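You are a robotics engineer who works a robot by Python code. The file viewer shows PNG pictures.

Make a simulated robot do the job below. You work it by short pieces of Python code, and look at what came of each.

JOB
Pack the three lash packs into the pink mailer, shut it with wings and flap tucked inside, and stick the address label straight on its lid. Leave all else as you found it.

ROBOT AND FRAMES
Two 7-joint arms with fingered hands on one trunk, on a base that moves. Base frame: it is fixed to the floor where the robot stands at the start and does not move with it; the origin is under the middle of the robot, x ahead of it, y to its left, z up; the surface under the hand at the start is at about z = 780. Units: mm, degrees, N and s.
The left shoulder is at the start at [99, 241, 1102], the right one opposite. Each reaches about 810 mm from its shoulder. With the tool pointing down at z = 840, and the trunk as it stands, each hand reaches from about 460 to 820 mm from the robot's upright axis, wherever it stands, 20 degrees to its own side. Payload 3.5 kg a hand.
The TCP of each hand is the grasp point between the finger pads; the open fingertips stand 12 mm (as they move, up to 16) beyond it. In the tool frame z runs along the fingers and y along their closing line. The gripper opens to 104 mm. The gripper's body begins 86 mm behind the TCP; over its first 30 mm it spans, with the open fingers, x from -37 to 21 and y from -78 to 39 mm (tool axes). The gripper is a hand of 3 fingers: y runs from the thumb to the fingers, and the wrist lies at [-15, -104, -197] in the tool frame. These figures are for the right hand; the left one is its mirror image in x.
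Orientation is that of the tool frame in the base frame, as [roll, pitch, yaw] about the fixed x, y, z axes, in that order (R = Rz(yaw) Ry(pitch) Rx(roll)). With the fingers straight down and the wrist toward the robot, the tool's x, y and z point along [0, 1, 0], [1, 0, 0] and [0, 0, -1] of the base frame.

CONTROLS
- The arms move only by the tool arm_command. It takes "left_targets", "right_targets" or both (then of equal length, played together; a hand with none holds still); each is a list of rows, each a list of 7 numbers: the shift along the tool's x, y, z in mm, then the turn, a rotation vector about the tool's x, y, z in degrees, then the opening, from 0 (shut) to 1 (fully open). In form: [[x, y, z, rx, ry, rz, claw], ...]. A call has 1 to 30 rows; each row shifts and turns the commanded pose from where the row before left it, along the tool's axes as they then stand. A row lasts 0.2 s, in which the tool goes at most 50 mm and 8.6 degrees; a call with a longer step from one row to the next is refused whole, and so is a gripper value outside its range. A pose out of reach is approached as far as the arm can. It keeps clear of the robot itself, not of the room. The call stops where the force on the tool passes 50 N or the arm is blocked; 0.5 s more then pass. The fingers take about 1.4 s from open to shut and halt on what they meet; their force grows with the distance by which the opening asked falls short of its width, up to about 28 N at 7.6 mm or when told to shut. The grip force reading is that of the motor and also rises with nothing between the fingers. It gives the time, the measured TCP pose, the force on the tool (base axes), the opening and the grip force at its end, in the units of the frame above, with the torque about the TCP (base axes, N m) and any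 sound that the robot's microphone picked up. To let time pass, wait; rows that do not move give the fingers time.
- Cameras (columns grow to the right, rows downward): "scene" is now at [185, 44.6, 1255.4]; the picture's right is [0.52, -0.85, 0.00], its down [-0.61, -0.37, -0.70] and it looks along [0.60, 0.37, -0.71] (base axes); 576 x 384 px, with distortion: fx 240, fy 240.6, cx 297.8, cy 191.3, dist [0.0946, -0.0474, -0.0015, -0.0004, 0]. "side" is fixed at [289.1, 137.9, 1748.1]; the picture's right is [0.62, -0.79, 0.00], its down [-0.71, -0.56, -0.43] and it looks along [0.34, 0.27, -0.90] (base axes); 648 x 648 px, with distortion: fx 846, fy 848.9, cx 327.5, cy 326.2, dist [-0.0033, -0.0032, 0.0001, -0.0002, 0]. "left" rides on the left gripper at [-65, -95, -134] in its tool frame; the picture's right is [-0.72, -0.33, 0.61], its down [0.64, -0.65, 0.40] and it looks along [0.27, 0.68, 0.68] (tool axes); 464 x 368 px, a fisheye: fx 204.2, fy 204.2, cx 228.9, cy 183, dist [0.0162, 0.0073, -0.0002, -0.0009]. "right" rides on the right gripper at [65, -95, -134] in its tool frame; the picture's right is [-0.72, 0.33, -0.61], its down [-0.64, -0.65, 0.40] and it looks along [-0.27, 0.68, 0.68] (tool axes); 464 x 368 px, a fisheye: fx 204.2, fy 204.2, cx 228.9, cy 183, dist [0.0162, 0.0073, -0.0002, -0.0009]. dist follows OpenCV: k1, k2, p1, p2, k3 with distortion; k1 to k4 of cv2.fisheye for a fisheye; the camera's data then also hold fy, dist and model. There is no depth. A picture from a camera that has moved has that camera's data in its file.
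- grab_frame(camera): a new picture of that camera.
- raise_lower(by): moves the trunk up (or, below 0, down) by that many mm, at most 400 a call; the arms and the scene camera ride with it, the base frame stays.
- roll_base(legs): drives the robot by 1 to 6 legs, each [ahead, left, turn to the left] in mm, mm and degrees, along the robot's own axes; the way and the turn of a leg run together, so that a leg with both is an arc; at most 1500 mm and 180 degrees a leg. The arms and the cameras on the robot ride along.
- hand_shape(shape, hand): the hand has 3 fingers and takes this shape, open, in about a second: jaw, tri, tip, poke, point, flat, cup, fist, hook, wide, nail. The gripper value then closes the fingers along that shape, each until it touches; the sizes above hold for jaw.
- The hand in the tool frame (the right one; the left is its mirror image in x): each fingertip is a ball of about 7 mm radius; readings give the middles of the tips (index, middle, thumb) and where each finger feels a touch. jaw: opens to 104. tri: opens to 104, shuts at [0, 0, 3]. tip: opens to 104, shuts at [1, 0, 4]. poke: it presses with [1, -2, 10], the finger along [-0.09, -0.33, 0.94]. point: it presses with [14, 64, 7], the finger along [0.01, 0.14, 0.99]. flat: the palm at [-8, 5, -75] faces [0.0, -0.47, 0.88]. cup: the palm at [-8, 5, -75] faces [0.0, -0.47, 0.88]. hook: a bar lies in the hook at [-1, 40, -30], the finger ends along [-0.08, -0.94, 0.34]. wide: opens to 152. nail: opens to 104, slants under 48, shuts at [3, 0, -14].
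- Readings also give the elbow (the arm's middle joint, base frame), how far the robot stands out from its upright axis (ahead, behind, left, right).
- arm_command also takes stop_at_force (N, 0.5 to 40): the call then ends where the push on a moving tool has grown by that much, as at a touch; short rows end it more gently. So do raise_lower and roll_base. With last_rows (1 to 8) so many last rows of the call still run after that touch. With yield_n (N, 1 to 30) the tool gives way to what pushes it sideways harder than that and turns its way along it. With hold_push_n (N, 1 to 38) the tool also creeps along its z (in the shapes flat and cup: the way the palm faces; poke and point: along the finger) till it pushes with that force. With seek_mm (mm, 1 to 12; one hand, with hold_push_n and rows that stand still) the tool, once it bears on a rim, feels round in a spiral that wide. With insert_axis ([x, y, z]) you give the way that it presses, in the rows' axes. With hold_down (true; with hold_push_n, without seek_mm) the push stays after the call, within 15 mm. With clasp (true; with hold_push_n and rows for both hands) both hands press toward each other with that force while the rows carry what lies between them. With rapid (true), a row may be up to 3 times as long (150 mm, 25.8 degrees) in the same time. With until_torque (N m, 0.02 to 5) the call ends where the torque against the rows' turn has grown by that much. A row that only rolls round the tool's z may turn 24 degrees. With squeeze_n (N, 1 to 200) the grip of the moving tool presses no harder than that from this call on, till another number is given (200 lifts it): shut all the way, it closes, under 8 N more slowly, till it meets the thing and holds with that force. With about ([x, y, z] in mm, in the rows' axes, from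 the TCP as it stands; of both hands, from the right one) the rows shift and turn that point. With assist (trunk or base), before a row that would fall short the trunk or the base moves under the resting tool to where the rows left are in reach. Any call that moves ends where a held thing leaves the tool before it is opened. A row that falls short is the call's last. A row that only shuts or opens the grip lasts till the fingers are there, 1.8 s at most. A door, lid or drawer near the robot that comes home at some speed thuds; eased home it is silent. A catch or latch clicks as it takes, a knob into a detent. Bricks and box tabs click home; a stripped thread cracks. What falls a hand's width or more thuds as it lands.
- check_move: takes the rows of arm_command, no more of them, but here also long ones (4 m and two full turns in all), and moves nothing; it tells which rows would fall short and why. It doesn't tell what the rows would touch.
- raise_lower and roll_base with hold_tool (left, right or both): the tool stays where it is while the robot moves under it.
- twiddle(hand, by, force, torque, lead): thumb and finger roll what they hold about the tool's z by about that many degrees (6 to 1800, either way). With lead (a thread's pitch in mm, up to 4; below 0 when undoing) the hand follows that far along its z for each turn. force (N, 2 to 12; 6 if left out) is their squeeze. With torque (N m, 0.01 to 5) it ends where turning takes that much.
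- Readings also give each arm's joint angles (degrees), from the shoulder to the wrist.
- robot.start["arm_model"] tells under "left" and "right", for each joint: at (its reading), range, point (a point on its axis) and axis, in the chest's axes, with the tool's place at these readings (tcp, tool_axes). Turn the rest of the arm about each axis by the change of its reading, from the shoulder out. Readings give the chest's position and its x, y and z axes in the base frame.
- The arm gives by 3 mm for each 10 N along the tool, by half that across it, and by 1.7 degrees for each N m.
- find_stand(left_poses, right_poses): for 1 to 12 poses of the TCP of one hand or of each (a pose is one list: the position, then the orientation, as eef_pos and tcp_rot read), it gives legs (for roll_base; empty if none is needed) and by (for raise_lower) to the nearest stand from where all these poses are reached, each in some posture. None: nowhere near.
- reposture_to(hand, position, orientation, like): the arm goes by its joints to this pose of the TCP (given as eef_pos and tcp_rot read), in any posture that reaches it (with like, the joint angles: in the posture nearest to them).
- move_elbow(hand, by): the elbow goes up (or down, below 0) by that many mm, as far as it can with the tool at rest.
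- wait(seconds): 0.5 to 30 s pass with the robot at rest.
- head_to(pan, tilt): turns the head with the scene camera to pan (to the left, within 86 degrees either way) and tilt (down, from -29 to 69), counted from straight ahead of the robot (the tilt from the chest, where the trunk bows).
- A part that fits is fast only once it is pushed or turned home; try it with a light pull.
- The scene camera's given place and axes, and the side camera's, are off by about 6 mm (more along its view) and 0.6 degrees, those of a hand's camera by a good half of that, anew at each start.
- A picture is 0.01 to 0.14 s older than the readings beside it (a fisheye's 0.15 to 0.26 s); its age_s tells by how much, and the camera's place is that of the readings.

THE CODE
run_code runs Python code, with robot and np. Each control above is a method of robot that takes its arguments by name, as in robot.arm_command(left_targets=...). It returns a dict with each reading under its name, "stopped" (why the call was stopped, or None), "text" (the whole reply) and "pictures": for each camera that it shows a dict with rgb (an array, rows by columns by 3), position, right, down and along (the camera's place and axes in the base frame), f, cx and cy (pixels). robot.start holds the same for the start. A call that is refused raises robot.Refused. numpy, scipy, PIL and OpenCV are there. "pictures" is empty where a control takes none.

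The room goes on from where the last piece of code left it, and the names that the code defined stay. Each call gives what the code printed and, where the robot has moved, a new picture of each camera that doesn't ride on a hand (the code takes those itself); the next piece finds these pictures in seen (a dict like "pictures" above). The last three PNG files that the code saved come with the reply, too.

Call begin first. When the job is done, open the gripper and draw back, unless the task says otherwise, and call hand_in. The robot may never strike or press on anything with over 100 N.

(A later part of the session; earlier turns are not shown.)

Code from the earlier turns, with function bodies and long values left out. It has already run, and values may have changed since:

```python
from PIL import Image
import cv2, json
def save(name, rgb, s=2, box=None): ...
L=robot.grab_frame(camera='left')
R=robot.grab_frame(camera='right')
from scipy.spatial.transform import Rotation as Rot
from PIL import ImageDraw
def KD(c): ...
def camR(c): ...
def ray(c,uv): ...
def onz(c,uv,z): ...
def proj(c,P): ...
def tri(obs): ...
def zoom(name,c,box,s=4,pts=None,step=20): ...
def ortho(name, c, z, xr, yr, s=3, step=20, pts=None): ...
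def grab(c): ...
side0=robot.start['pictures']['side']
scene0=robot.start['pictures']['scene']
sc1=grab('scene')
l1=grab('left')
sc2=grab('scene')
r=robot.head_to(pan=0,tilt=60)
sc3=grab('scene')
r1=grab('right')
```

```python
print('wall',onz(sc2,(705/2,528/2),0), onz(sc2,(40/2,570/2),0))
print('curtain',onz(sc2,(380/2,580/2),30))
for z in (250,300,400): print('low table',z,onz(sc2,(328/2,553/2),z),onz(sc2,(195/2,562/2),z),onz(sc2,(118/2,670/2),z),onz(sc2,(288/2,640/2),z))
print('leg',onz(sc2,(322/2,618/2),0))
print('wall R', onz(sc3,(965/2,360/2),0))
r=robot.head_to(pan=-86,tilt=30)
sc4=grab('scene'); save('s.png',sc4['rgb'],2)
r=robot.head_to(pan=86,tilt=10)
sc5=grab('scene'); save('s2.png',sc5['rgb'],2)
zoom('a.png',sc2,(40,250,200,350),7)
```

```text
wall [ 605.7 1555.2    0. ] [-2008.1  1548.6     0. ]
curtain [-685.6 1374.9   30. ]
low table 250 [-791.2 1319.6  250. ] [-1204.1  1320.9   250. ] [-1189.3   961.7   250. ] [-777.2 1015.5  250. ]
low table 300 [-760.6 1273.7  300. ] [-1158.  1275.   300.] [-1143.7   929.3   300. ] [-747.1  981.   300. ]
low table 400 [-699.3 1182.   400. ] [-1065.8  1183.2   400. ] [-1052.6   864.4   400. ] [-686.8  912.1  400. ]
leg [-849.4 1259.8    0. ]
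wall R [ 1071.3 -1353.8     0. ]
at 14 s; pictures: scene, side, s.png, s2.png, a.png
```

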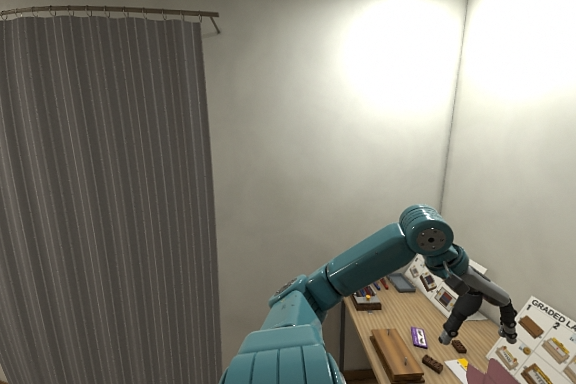

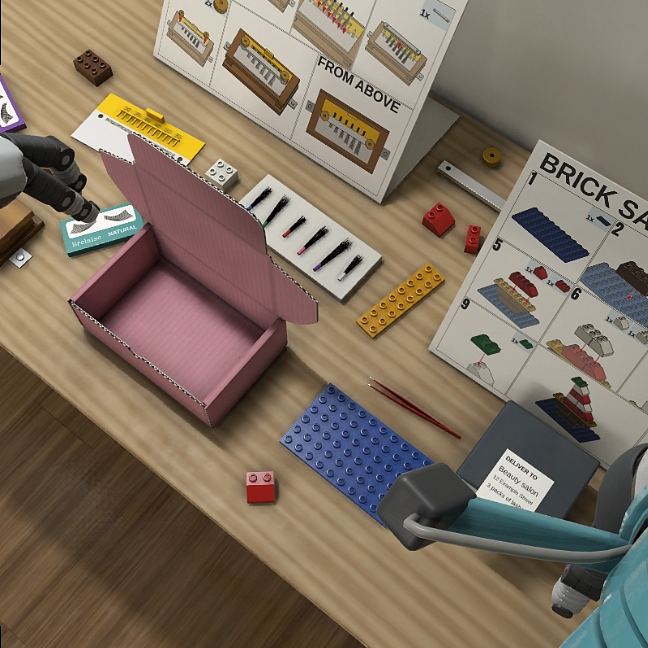

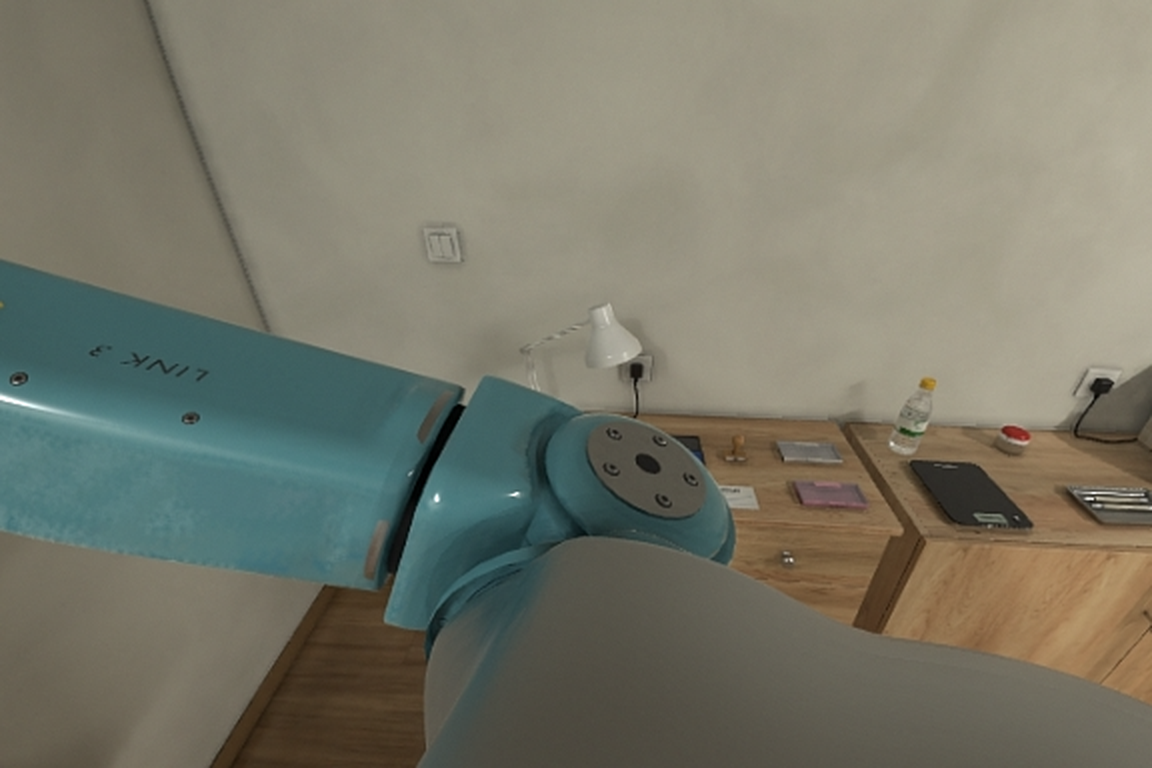

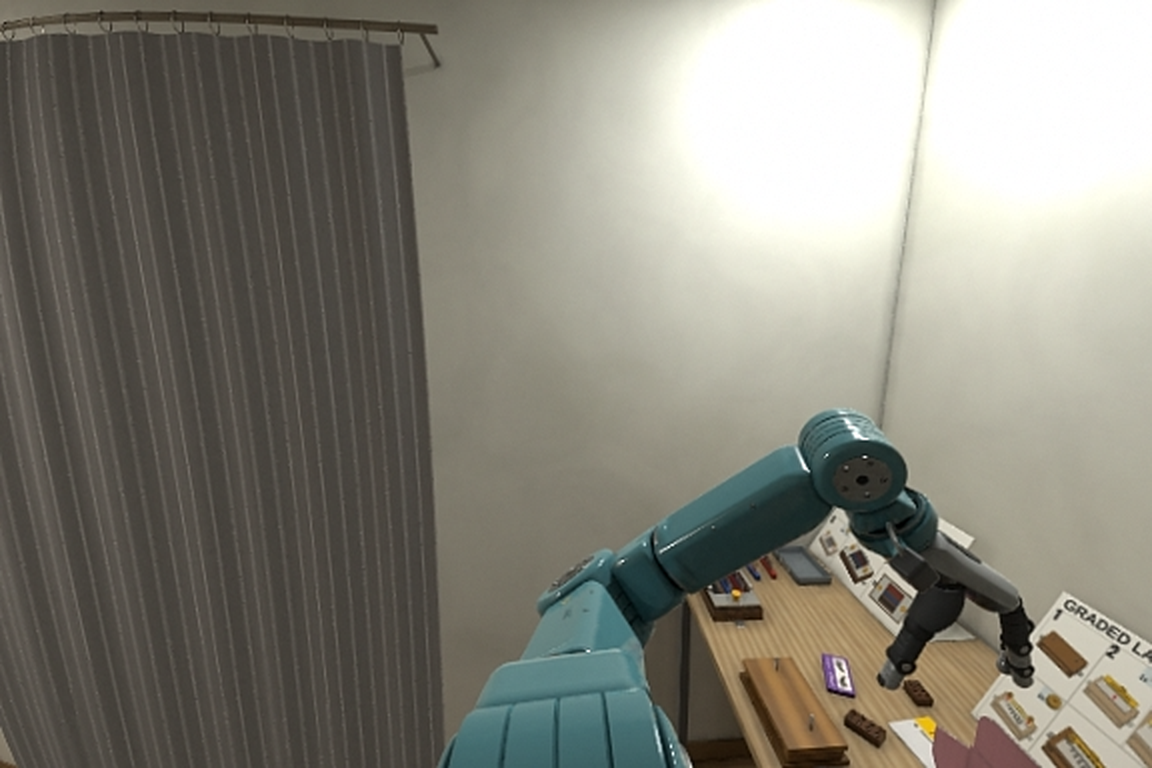

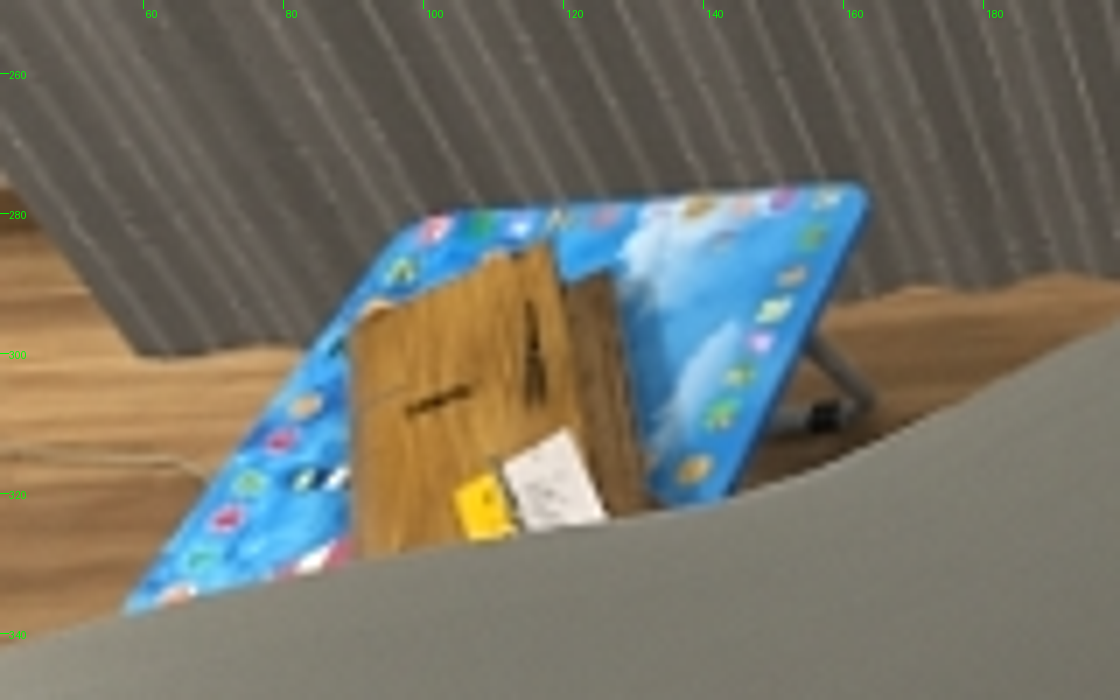

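```python
r=robot.roll_base(legs=[[0,760,0]]); print(r['text'])
r=robot.head_to(pan=0,tilt=52)
sc6=grab('scene'); save('s.png',sc6['rgb'],2.5)
r2=grab('right'); save('r.png',r2['rgb'],2.5)
l2=grab('left'); save('l.png',l2['rgb'],2.5)
```

```text
time: 18.6
left_eef_pos: [365.2, 1231.4, 1280.9]
left_tcp_rot: [180.0, 0.2, 90.6]
left_wrist_force: [0.4, 0.4, 0.4]
left_wrist_torque: [-0.01, 0.04, 0.01]
left_finger_gap: 103.6
left_grip_force: 0.1
left_shape: jaw
left_fingertips: [[-6.3, 57.8, 2.7], [11.0, 59.1, 3.6], [-0.5, -59.3, 2.2]]
left_joint angles: [5.6, 66.5, 29.3, 120.7, 70.3, -95.2, 17.5]
left_elbow: [52.4, 1301.0, 1299.4]
right_eef_pos: [456.6, 862.1, 1344.9]
right_tcp_rot: [180.0, 0.1, 90.5]
right_wrist_force: [0.6, -0.6, 0.4]
right_wrist_torque: [0.01, 0.0, 0.0]
right_finger_gap: 103.6
right_grip_force: 0.0
right_shape: jaw
right_fingertips: [[5.8, 57.7, 2.9], [-11.2, 58.5, 4.8], [-0.5, -58.6, 2.5]]
right_joint angles: [112.6, -0.1, -88.6, 84.7, -105.7, 90.1, -95.4]
right_elbow: [307.1, 570.1, 1518.3]
trunk travel left (down, up): [-501.0, 253.0]
robot x, y, heading: [-3.5, 777.4, 0.6]
stands out: [537.0, 240.0, 593.0, 293.0]
chest position: [5.1, 779.7, 1406.4]
chest axes: [[0.9997, 0.01, -0.0226], [-0.01, 0.9999, -0.0004], [0.0225, 0.0006, 0.9997]]
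head pan, tilt: [86.0, 10.1]
at 21 s; pictures: scene, side, s.png, r.png, l.png
```

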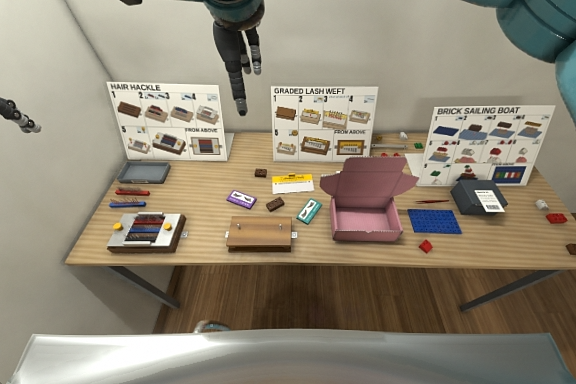

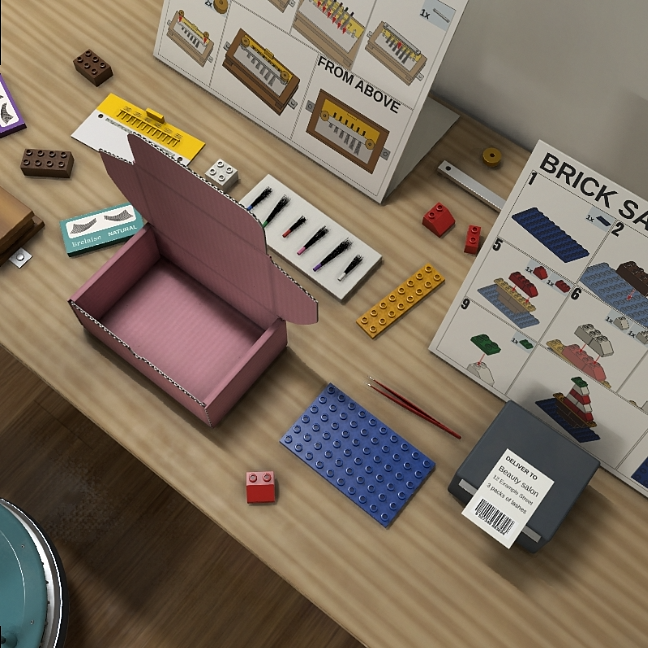

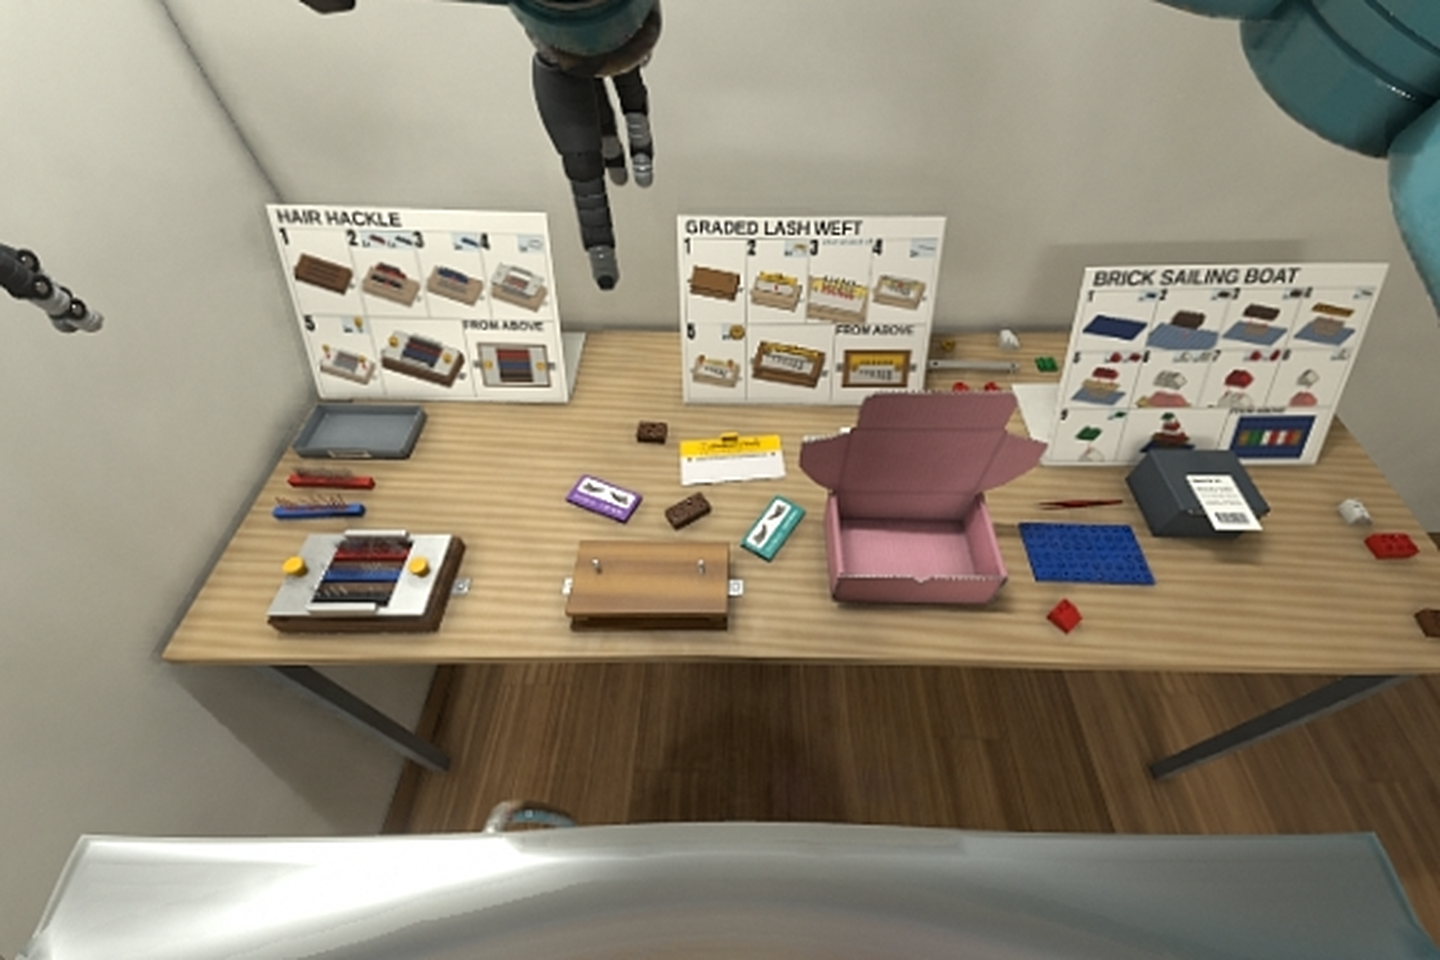

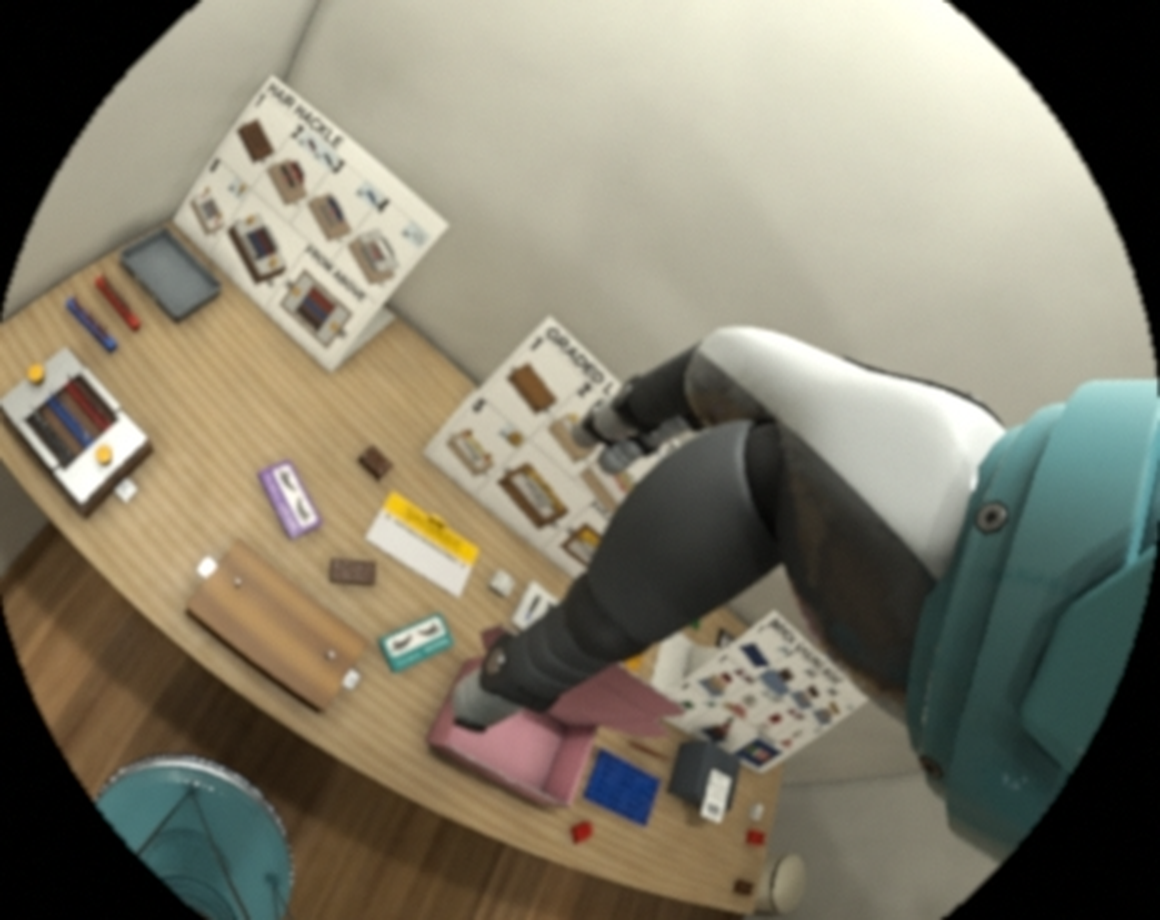

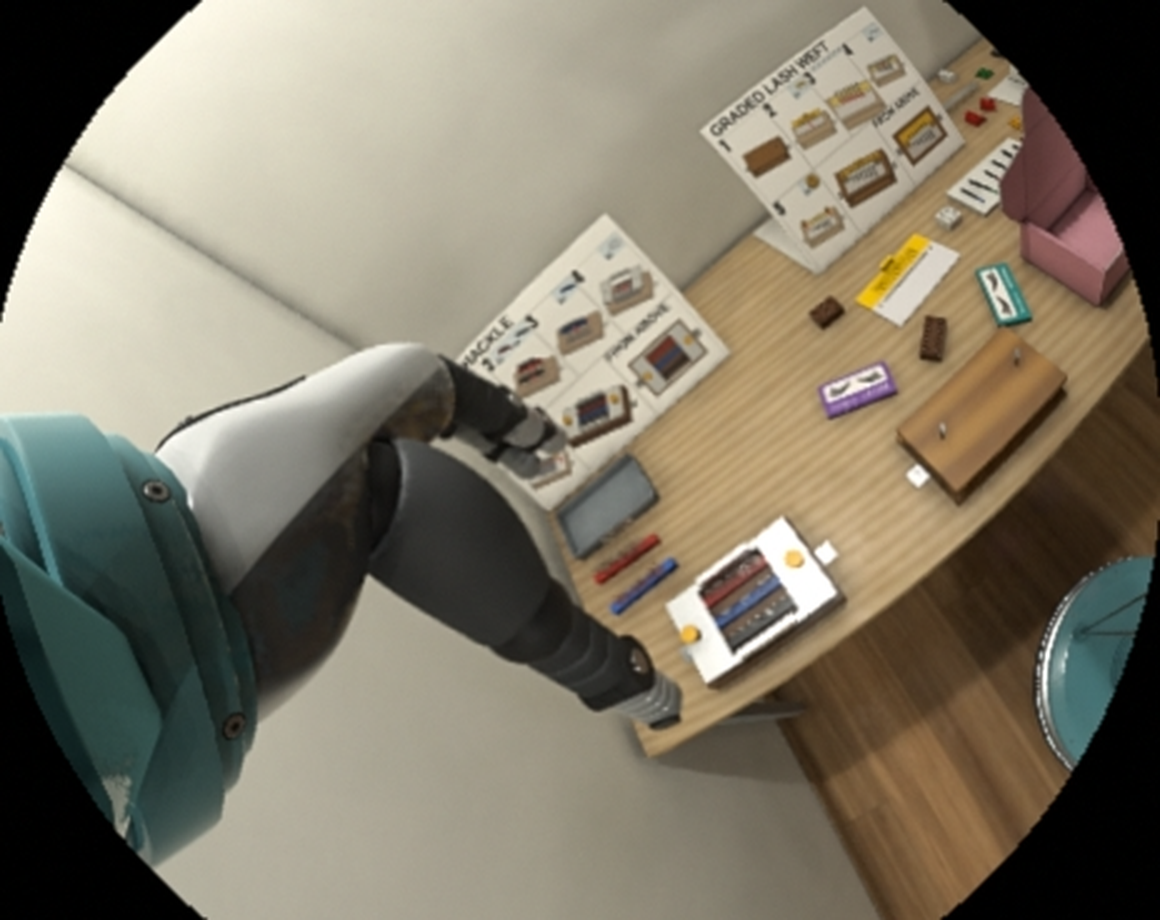

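```python
zoom('a.png',r2,(220,210,340,310),9)
zoom('b.png',l2,(340,0,464,100),9)
zoom('c.png',sc6,(360,110,480,210),9)
print(onz(r2,(723/2.5,636/2.5),790))
```

```text
[956.5 130.7 790. ]
at 21 s; pictures: a.png, b.png, c.png
```

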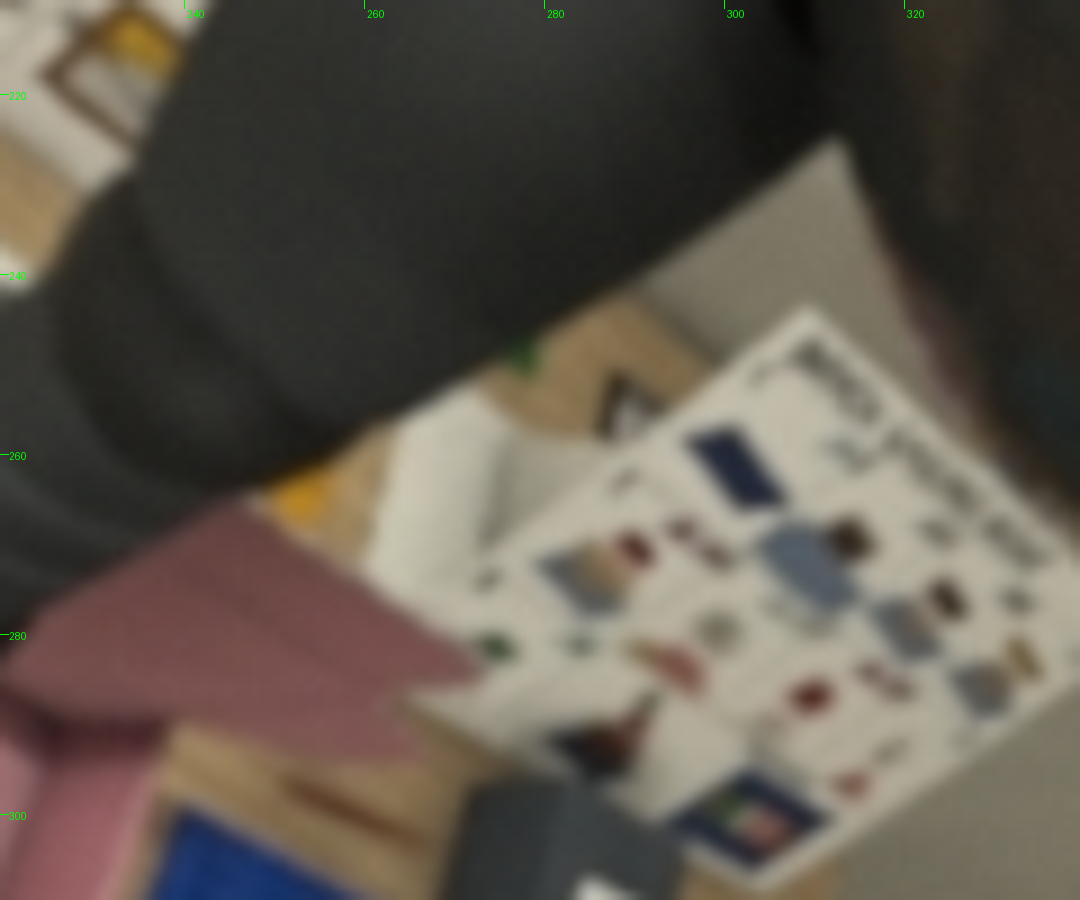

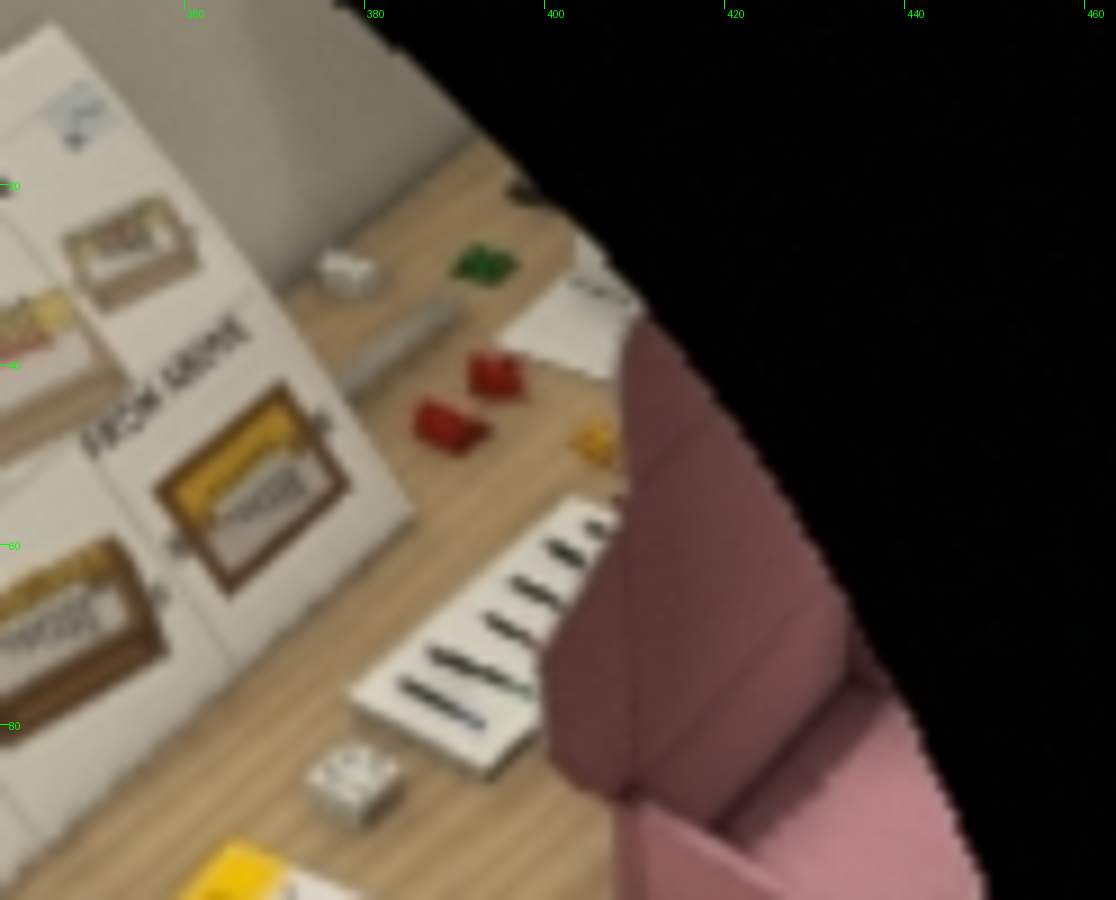

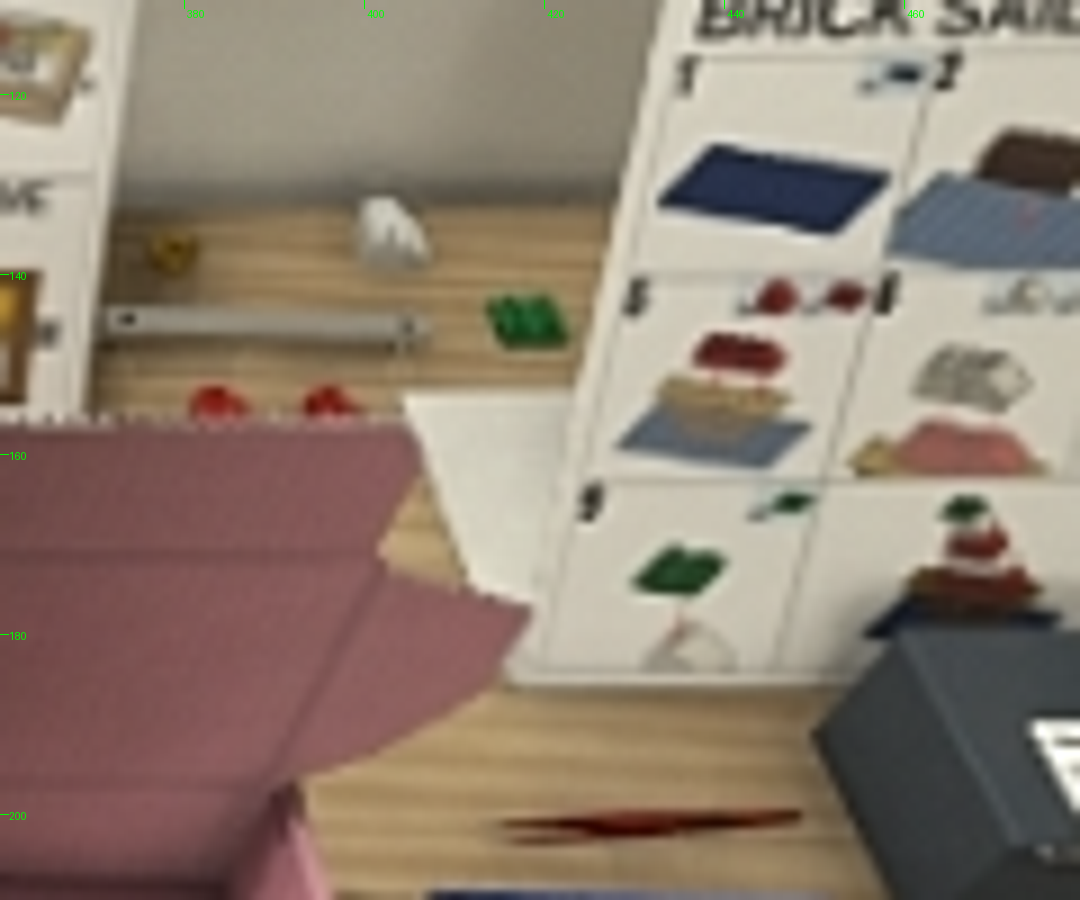

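```python
print('sign TL',tri([(sc6,(1086/2.5,264/2.5)),(sc3,(414/2,121/2)),(sc1,(1122/2.5,405/2.5)),(side0,(540,140))]))
print('sign TR',tri([(sc6,(1388/2.5,263/2.5)),(sc3,(665/2,121/2))]))
print('sign BL',onz(side0,(429,349),780),onz(sc3,(444/2,295/2),780),onz(sc6,(416,185.5),780))
print('sign BR',onz(sc3,(654/2,296/2),780),onz(scene0,(1174/2.5,542/2.5),780))
print('foot',onz(sc6,(405,153.5),782))
print('table back', onz(sc6,(415,132.5),780),onz(sc3,(690/2,184/2),780), 'front', onz(sc3,(724/2,447/2),780),onz(sc6,(164/2.5,657/2.5),780))
print('sign2 TR',tri([(sc6,(946/2.5,216/2.5)),(sc3,(326/2,69/2))]),'TL',tri([(sc6,(677/2.5,215/2.5)),(sc3,(89/2,68/2))]))
side1=seen['side']
zoom('a.png',side1,(50,110,330,440),4)
zoom('b.png',sc6,(310,145,430,255),10)
zoom('c.png',side1,(430,380,620,580),6)
```

```text
sign TL (array([ 863.8,  307.5, 1047.4]), array([ 8.4,  9.8, 10.9,  8.2]))
sign TR (array([ 884.8, -116.8, 1041.4]), array([0.3, 0.3]))
sign BL [707.9 303.7 780. ] [731.  305.7 780. ] [733.7 304.4 780. ]
sign BR [ 730.3 -118.3  780. ] [ 727.6 -113.5  780. ]
foot [919.9 301.2 782. ]
table back [1069.6  215.3  780. ] [1063.3 -221.   780. ] front [ 403.  -216.4  780. ] [ 402. 1523.  780.]
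sign2 TR (array([1008.6,  475.7, 1049. ]), array([0.2, 0.2])) TL (array([1009.6,  895.2, 1050.7]), array([0.3, 0.3]))
at 21 s; pictures: a.png, b.png, c.png
```

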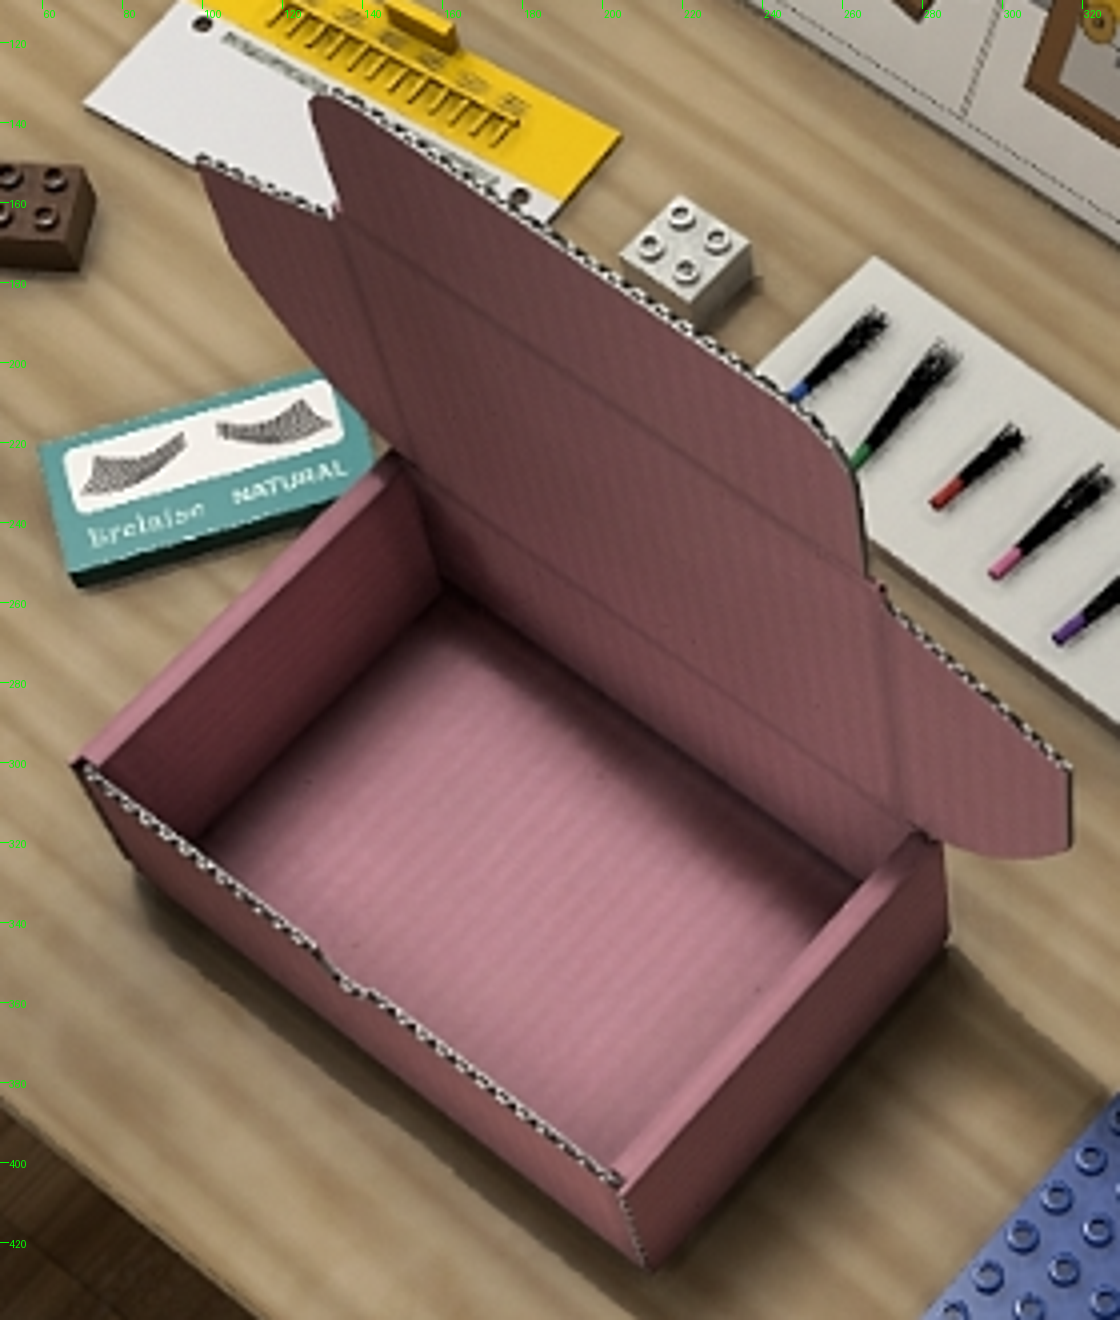

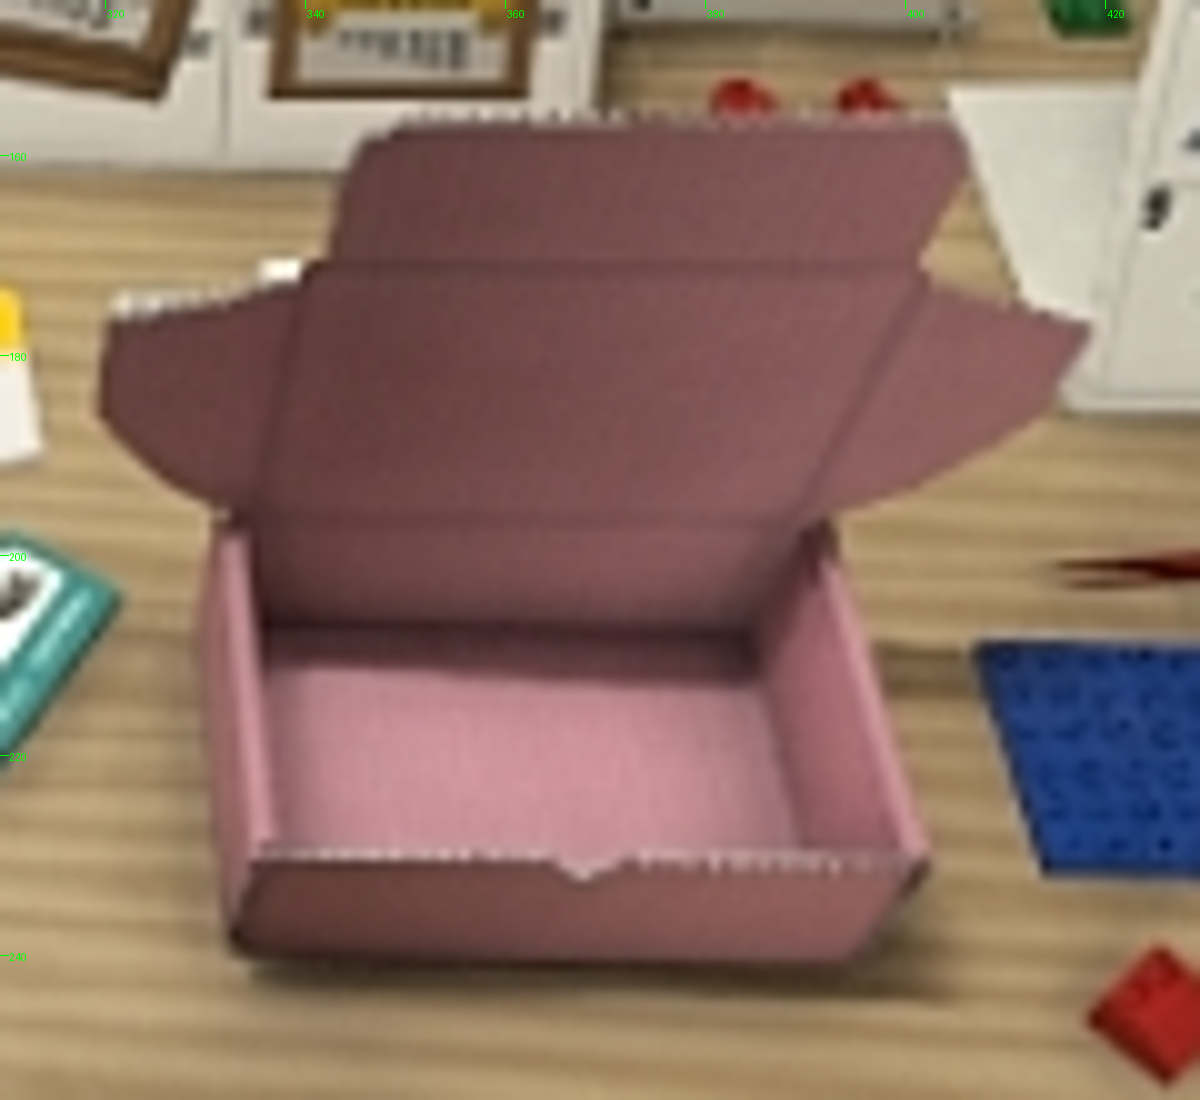

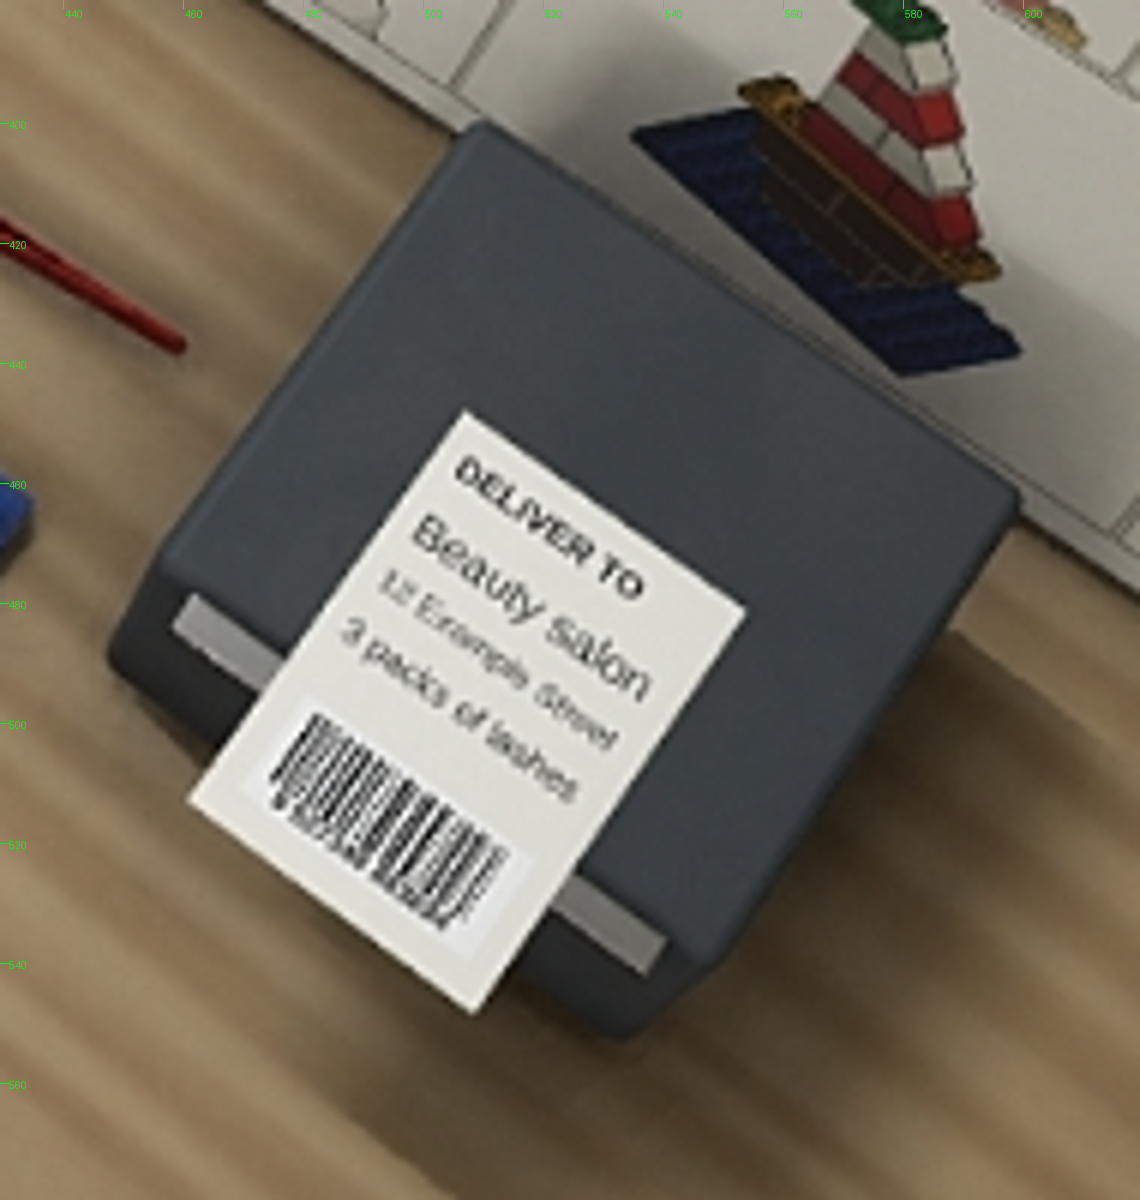

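```python
S={}
def upd(r):
    for k,v in r.items():
        if k not in('pictures','text'): S[k]=v
    for h in('left','right'):
        for k in list(S):
            if k.startswith(h+'_') and k not in r and (h+'_eef_pos') in r: S.pop(k)
    return r
upd(r)
def RM(rpy): return Rot.from_euler('xyz',rpy,degrees=True).as_matrix()
def RPY(M): return Rot.from_matrix(M).as_euler('xyz',degrees=True)
def Rax(ax,deg): 
    ax=np.array(ax,float); return Rot.from_rotvec(ax/np.linalg.norm(ax)*np.radians(deg)).as_matrix()
def pose(h): return np.array(S[h+'_eef_pos'],float), RM(S[h+'_tcp_rot'])
def down(yaw=0):  # fingers down, tool y heading = yaw (0: +x)
    return Rax([0,0,1],yaw)@RM([180,0,90])
def frame(z,y):
    z=np.array(z,float);z/=np.linalg.norm(z);y=np.array(y,float);y-=z*(y@z);y/=np.linalg.norm(y)
    return np.stack([np.cross(y,z),y,z],1)
OP={'left':1.0,'right':1.0}
def seg(p0,R0,p1,R1,n):
    rv=Rot.from_matrix(R0.T@R1).as_rotvec()
    return [(p0+(p1-p0)*(i/n), R0@Rot.from_rotvec(rv*(i/n)).as_matrix()) for i in range(1,n+1)]
def nsteps(p0,R0,p1,R1,mm,dg):
    return max(1,int(np.ceil(max(np.linalg.norm(p1-p0)/mm, np.degrees(Rot.from_matrix(R0.T@R1).magnitude())/dg)-1e-6)))
def torows(p,R,poses,op):
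    rows=[]
    for i,(q,Q) in enumerate(poses):
        o=op[i] if hasattr(op,'__len__') else op
        rows.append([float(x) for x in list(R.T@(q-p))+list(np.degrees(Rot.from_matrix(R.T@Q).as_rotvec()))+[o]]); p,R=q,Q
    return rows
def brief(r,hs=('left','right')):
    s='t=%.1f stop=%s'%(r.get('time',0),r.get('stopped'))
    for h in hs:
        s+='\n %s p=%s rpy=%s F=%s T=%s gap=%s gf=%s'%(h,S[h+'_eef_pos'],S[h+'_tcp_rot'],S[h+'_wrist_force'],S[h+'_wrist_torque'],S[h+'_finger_gap'],S[h+'_grip_force'])
        s+='\n   q=%s elbow=%s'%(S[h+'_joint angles'],S[h+'_elbow'])
    known=set(robot.start.keys())
    for k in r:
        if k not in known: s+='\n   %s: %s'%(k,r[k])
    print(s)
def path(h,wps,mm=35,dg=7):
    p,R=pose(h); out=[]
    for w in wps:
        q=p if w[0] is None else np.array(w[0],float); Q=R if w[1] is None else w[1]
        out+=seg(p,R,q,Q,nsteps(p,R,q,Q,mm,dg)); p,R=q,Q
    return out
def go(h,pos=None,R=None,op=None,mm=35,dg=7,wps=None,quiet=False,hold=0,**kw):
    if op is not None: OP[h]=op
    poses=path(h,wps or [(pos,R)],mm,dg); poses+= [poses[-1]]*hold
    p,Q=pose(h); rows=torows(p,Q,poses,OP[h])
    for i in range(0,len(rows),30):
        r=upd(robot.arm_command(**{h+'_targets':rows[i:i+30]},**kw))
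        if r['stopped']: break
    if not quiet:
        brief(r,(h,)); p,Q=pose(h)
        print('   err',p-poses[-1][0],'%.1f deg'%np.degrees(Rot.from_matrix(Q.T@poses[-1][1]).magnitude()))
    return r
def rel(h,d,**kw): return go(h,pose(h)[0]+np.array(d,float),None,**kw)
def grip(h,op,n=1,**kw):
    OP[h]=op; r=upd(robot.arm_command(**{h+'_targets':[[0,0,0,0,0,0,op]]*n},**kw)); brief(r,(h,)); return r
def chk(h,wps,mm=100,dg=20):
    p,Q=pose(h); rows=torows(p,Q,path(h,wps,mm,dg),OP[h])
    r=robot.check_move(**{h+'_targets':rows}); print(r['text']); return r
AM=robot.start['arm_model']
def fk(h,q,chest=None):
    m=AM[h]; Rr=np.eye(3); t=np.zeros(3); pts=[]; axs=[]
    for i in range(7):
        p=np.array(m['point'][i]);a=np.array(m['axis'][i]); a=a/np.linalg.norm(a)
        pts.append(Rr@p+t); axs.append(Rr@a)
        Ri=cv2.Rodrigues(a*np.radians(q[i]-m['at'][i]))[0]
        t=t+Rr@(p-Ri@p); Rr=Rr@Ri
    tcp=Rr@np.array(m['tcp'])+t; T=Rr@np.array(m['tool_axes']).T
    cp,cR=chest if chest is not None else (np.array(S['chest position']),np.array(S['chest axes']).T)
    return cR@tcp+cp, cR@T, np.array(pts)@cR.T+cp, np.array(axs)@cR.T
def tips(h):
    p,R=pose(h); return np.array(S[h+'_fingertips'])@R.T+p
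for h in('left','right'):
    f=fk(h,S[h+'_joint angles']); print(f[0],pose(h)[0],RPY(f[1]),f[2][3],S[h+'_elbow'])
```

```text
[ 367.  1232.3 1280.5] [ 365.2 1231.  1281.1] [180.   -0.   90.5] [  52.9 1302.6 1300.8] [52.4, 1301.0, 1299.4]
[ 457.   861.5 1344.6] [ 456.6  861.7 1345. ] [-179.9    0.1   90.5] [ 307.9  571.  1516.2] [307.1, 570.1, 1518.3]
at 21 s; pictures: none, as the robot has not moved
```

```python
r=go('right',(430,500,1330),down(10))
r=go('left',(430,1000,1330),down(-10))
r=upd(robot.raise_lower(by=-230)); brief(r)
print(S['chest position'],S['stands out'])
```

```text
t=23.3 stop=None
 right p=[427.0, 500.4, 1330.8] rpy=[180.0, -0.1, 99.9] F=[0.3, -0.2, 0.1] T=[0.0, -0.03, -0.01] gap=103.6 gf=0.1
   q=[107.3, 70.6, -83.1, 122.1, -98.9, 78.5, -136.2] elbow=[150.3, 263.4, 1442.7]
   right joints allow a turn about the tool's z of: [320.0, -20.0]
   err [-3.   0.4  0.8] 0.1 deg
t=25.3 stop=None
 left p=[427.3, 1001.4, 1329.6] rpy=[-179.9, 0.0, 80.2] F=[-0.6, -0.7, 0.2] T=[-0.01, -0.01, 0.02] gap=103.6 gf=0.0
   q=[73.9, 49.2, -42.1, 122.7, 66.8, -102.8, 47.5] elbow=[227.1, 1237.7, 1363.3]
   left joints allow a turn about the tool's z of: [190.0, -150.0]
   err [-2.7  1.4 -0.4] 0.2 deg
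t=28.6 stop=None
 left p=[431.7, 1000.7, 1100.6] rpy=[179.9, 0.1, 80.1] F=[0.0, 0.2, -0.1] T=[0.03, -0.02, 0.03] gap=103.6 gf=0.1
   q=[76.6, 48.1, -32.6, 131.7, 69.4, -111.2, 51.9] elbow=[272.6, 1236.1, 1108.2]
 right p=[429.5, 498.8, 1100.7] rpy=[179.8, 0.0, 99.9] F=[-0.4, -0.4, -1.2] T=[0.01, -0.02, 0.02] gap=103.6 gf=0.2
   q=[88.5, 72.3, -48.8, 130.9, -99.3, 90.5, -134.1] elbow=[187.3, 258.7, 1170.1]
[52.6, 779.7, 1173.2] [515.0, 240.0, 529.0, 593.0]
at 29 s; pictures: scene, side
```

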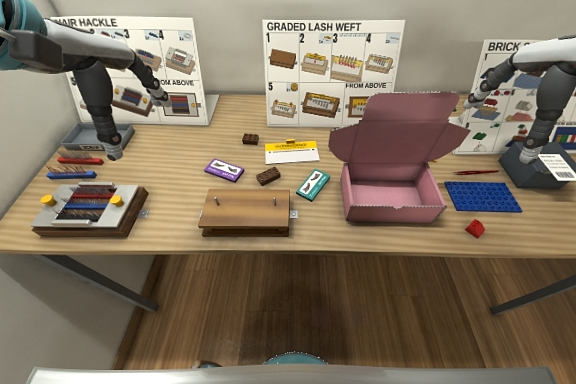

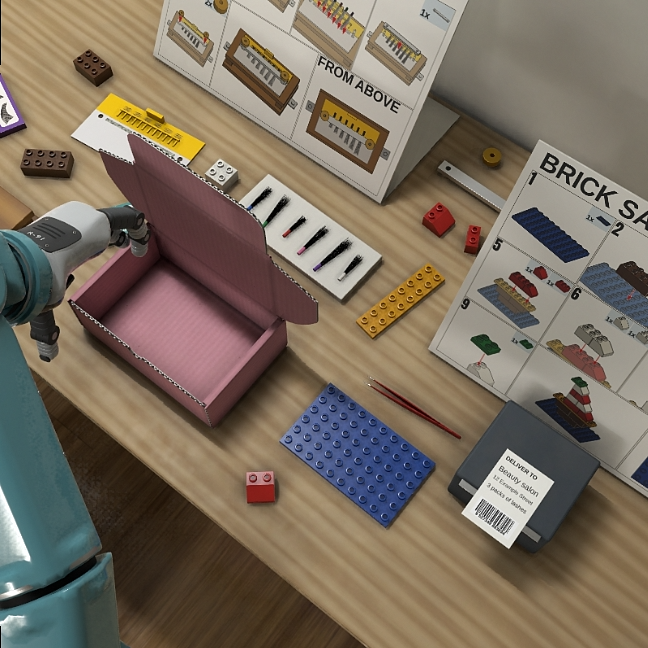

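```python
import copy
CAL=[]
def snap(cams=('side','scene','right','left')):
    upd(robot.wait(seconds=0.5))
    d={c:grab(c) for c in cams}; d['tips']={h:tips(h) for h in('left','right')}; d['S']=copy.deepcopy(S); CAL.append(d); return d
snap()
r=go('right',(520,330,950),down(-10)); snap()
r=go('right',(450,330,860),down(0)); snap()
def montage(name,items,s=6,half=35,cols=3):
    ims=[]
    for c,P in items:
        uv=proj(c,P); m=uv.mean(0).astype(int); box=(m[0]-half,m[1]-half,m[0]+half,m[1]+half)
        zoom('_t.png',c,box,s,P,10); ims.append(Image.open('_t.png').copy())
    w=ims[0].width; out=Image.new('RGB',(w*cols,w*((len(ims)+cols-1)//cols)))
    for i,im in enumerate(ims): out.paste(im,((i%cols)*w,(i//cols)*w))
    import os; os.remove('_t.png')
    out.save(name)
montage('a.png',[(d['side'],d['tips']['right'][:2]) for d in CAL]+[(d['side'],d['tips']['right'][2:]) for d in CAL],8,25)
montage('b.png',[(d['scene'],d['tips']['right'][:2]) for d in CAL]+[(d['scene'],d['tips']['right'][2:]) for d in CAL],10,20)
save('r.png',CAL[-1]['right']['rgb'],2.5)
```

```text
t=31.1 stop=None
 right p=[520.0, 330.2, 950.2] rpy=[180.0, 0.1, 80.1] F=[-0.7, 0.3, -0.2] T=[-0.03, -0.01, 0.02] gap=103.9 gf=0.1
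   q=[67.1, 80.1, -58.8, 105.1, -117.6, 61.1, -140.6] elbow=[149.0, 248.7, 1145.4]
   right joints allow a turn about the tool's z of: [160.0, -20.0]
   err [0.  0.2 0.2] 0.1 deg
t=32.8 stop=None
 right p=[448.9, 329.4, 859.8] rpy=[-179.8, -0.3, 89.9] F=[0.5, 1.0, 0.4] T=[0.03, 0.01, 0.0] gap=103.9 gf=0.0
   q=[53.1, 91.5, -67.8, 112.6, -122.3, 35.8, -140.8] elbow=[97.9, 238.2, 1165.0]
   right joints allow a turn about the tool's z of: [340.0, -10.0]
   err [-1.1 -0.6 -0.2] 0.4 deg
at 33 s; pictures: scene, side, a.png, b.png, r.png
```

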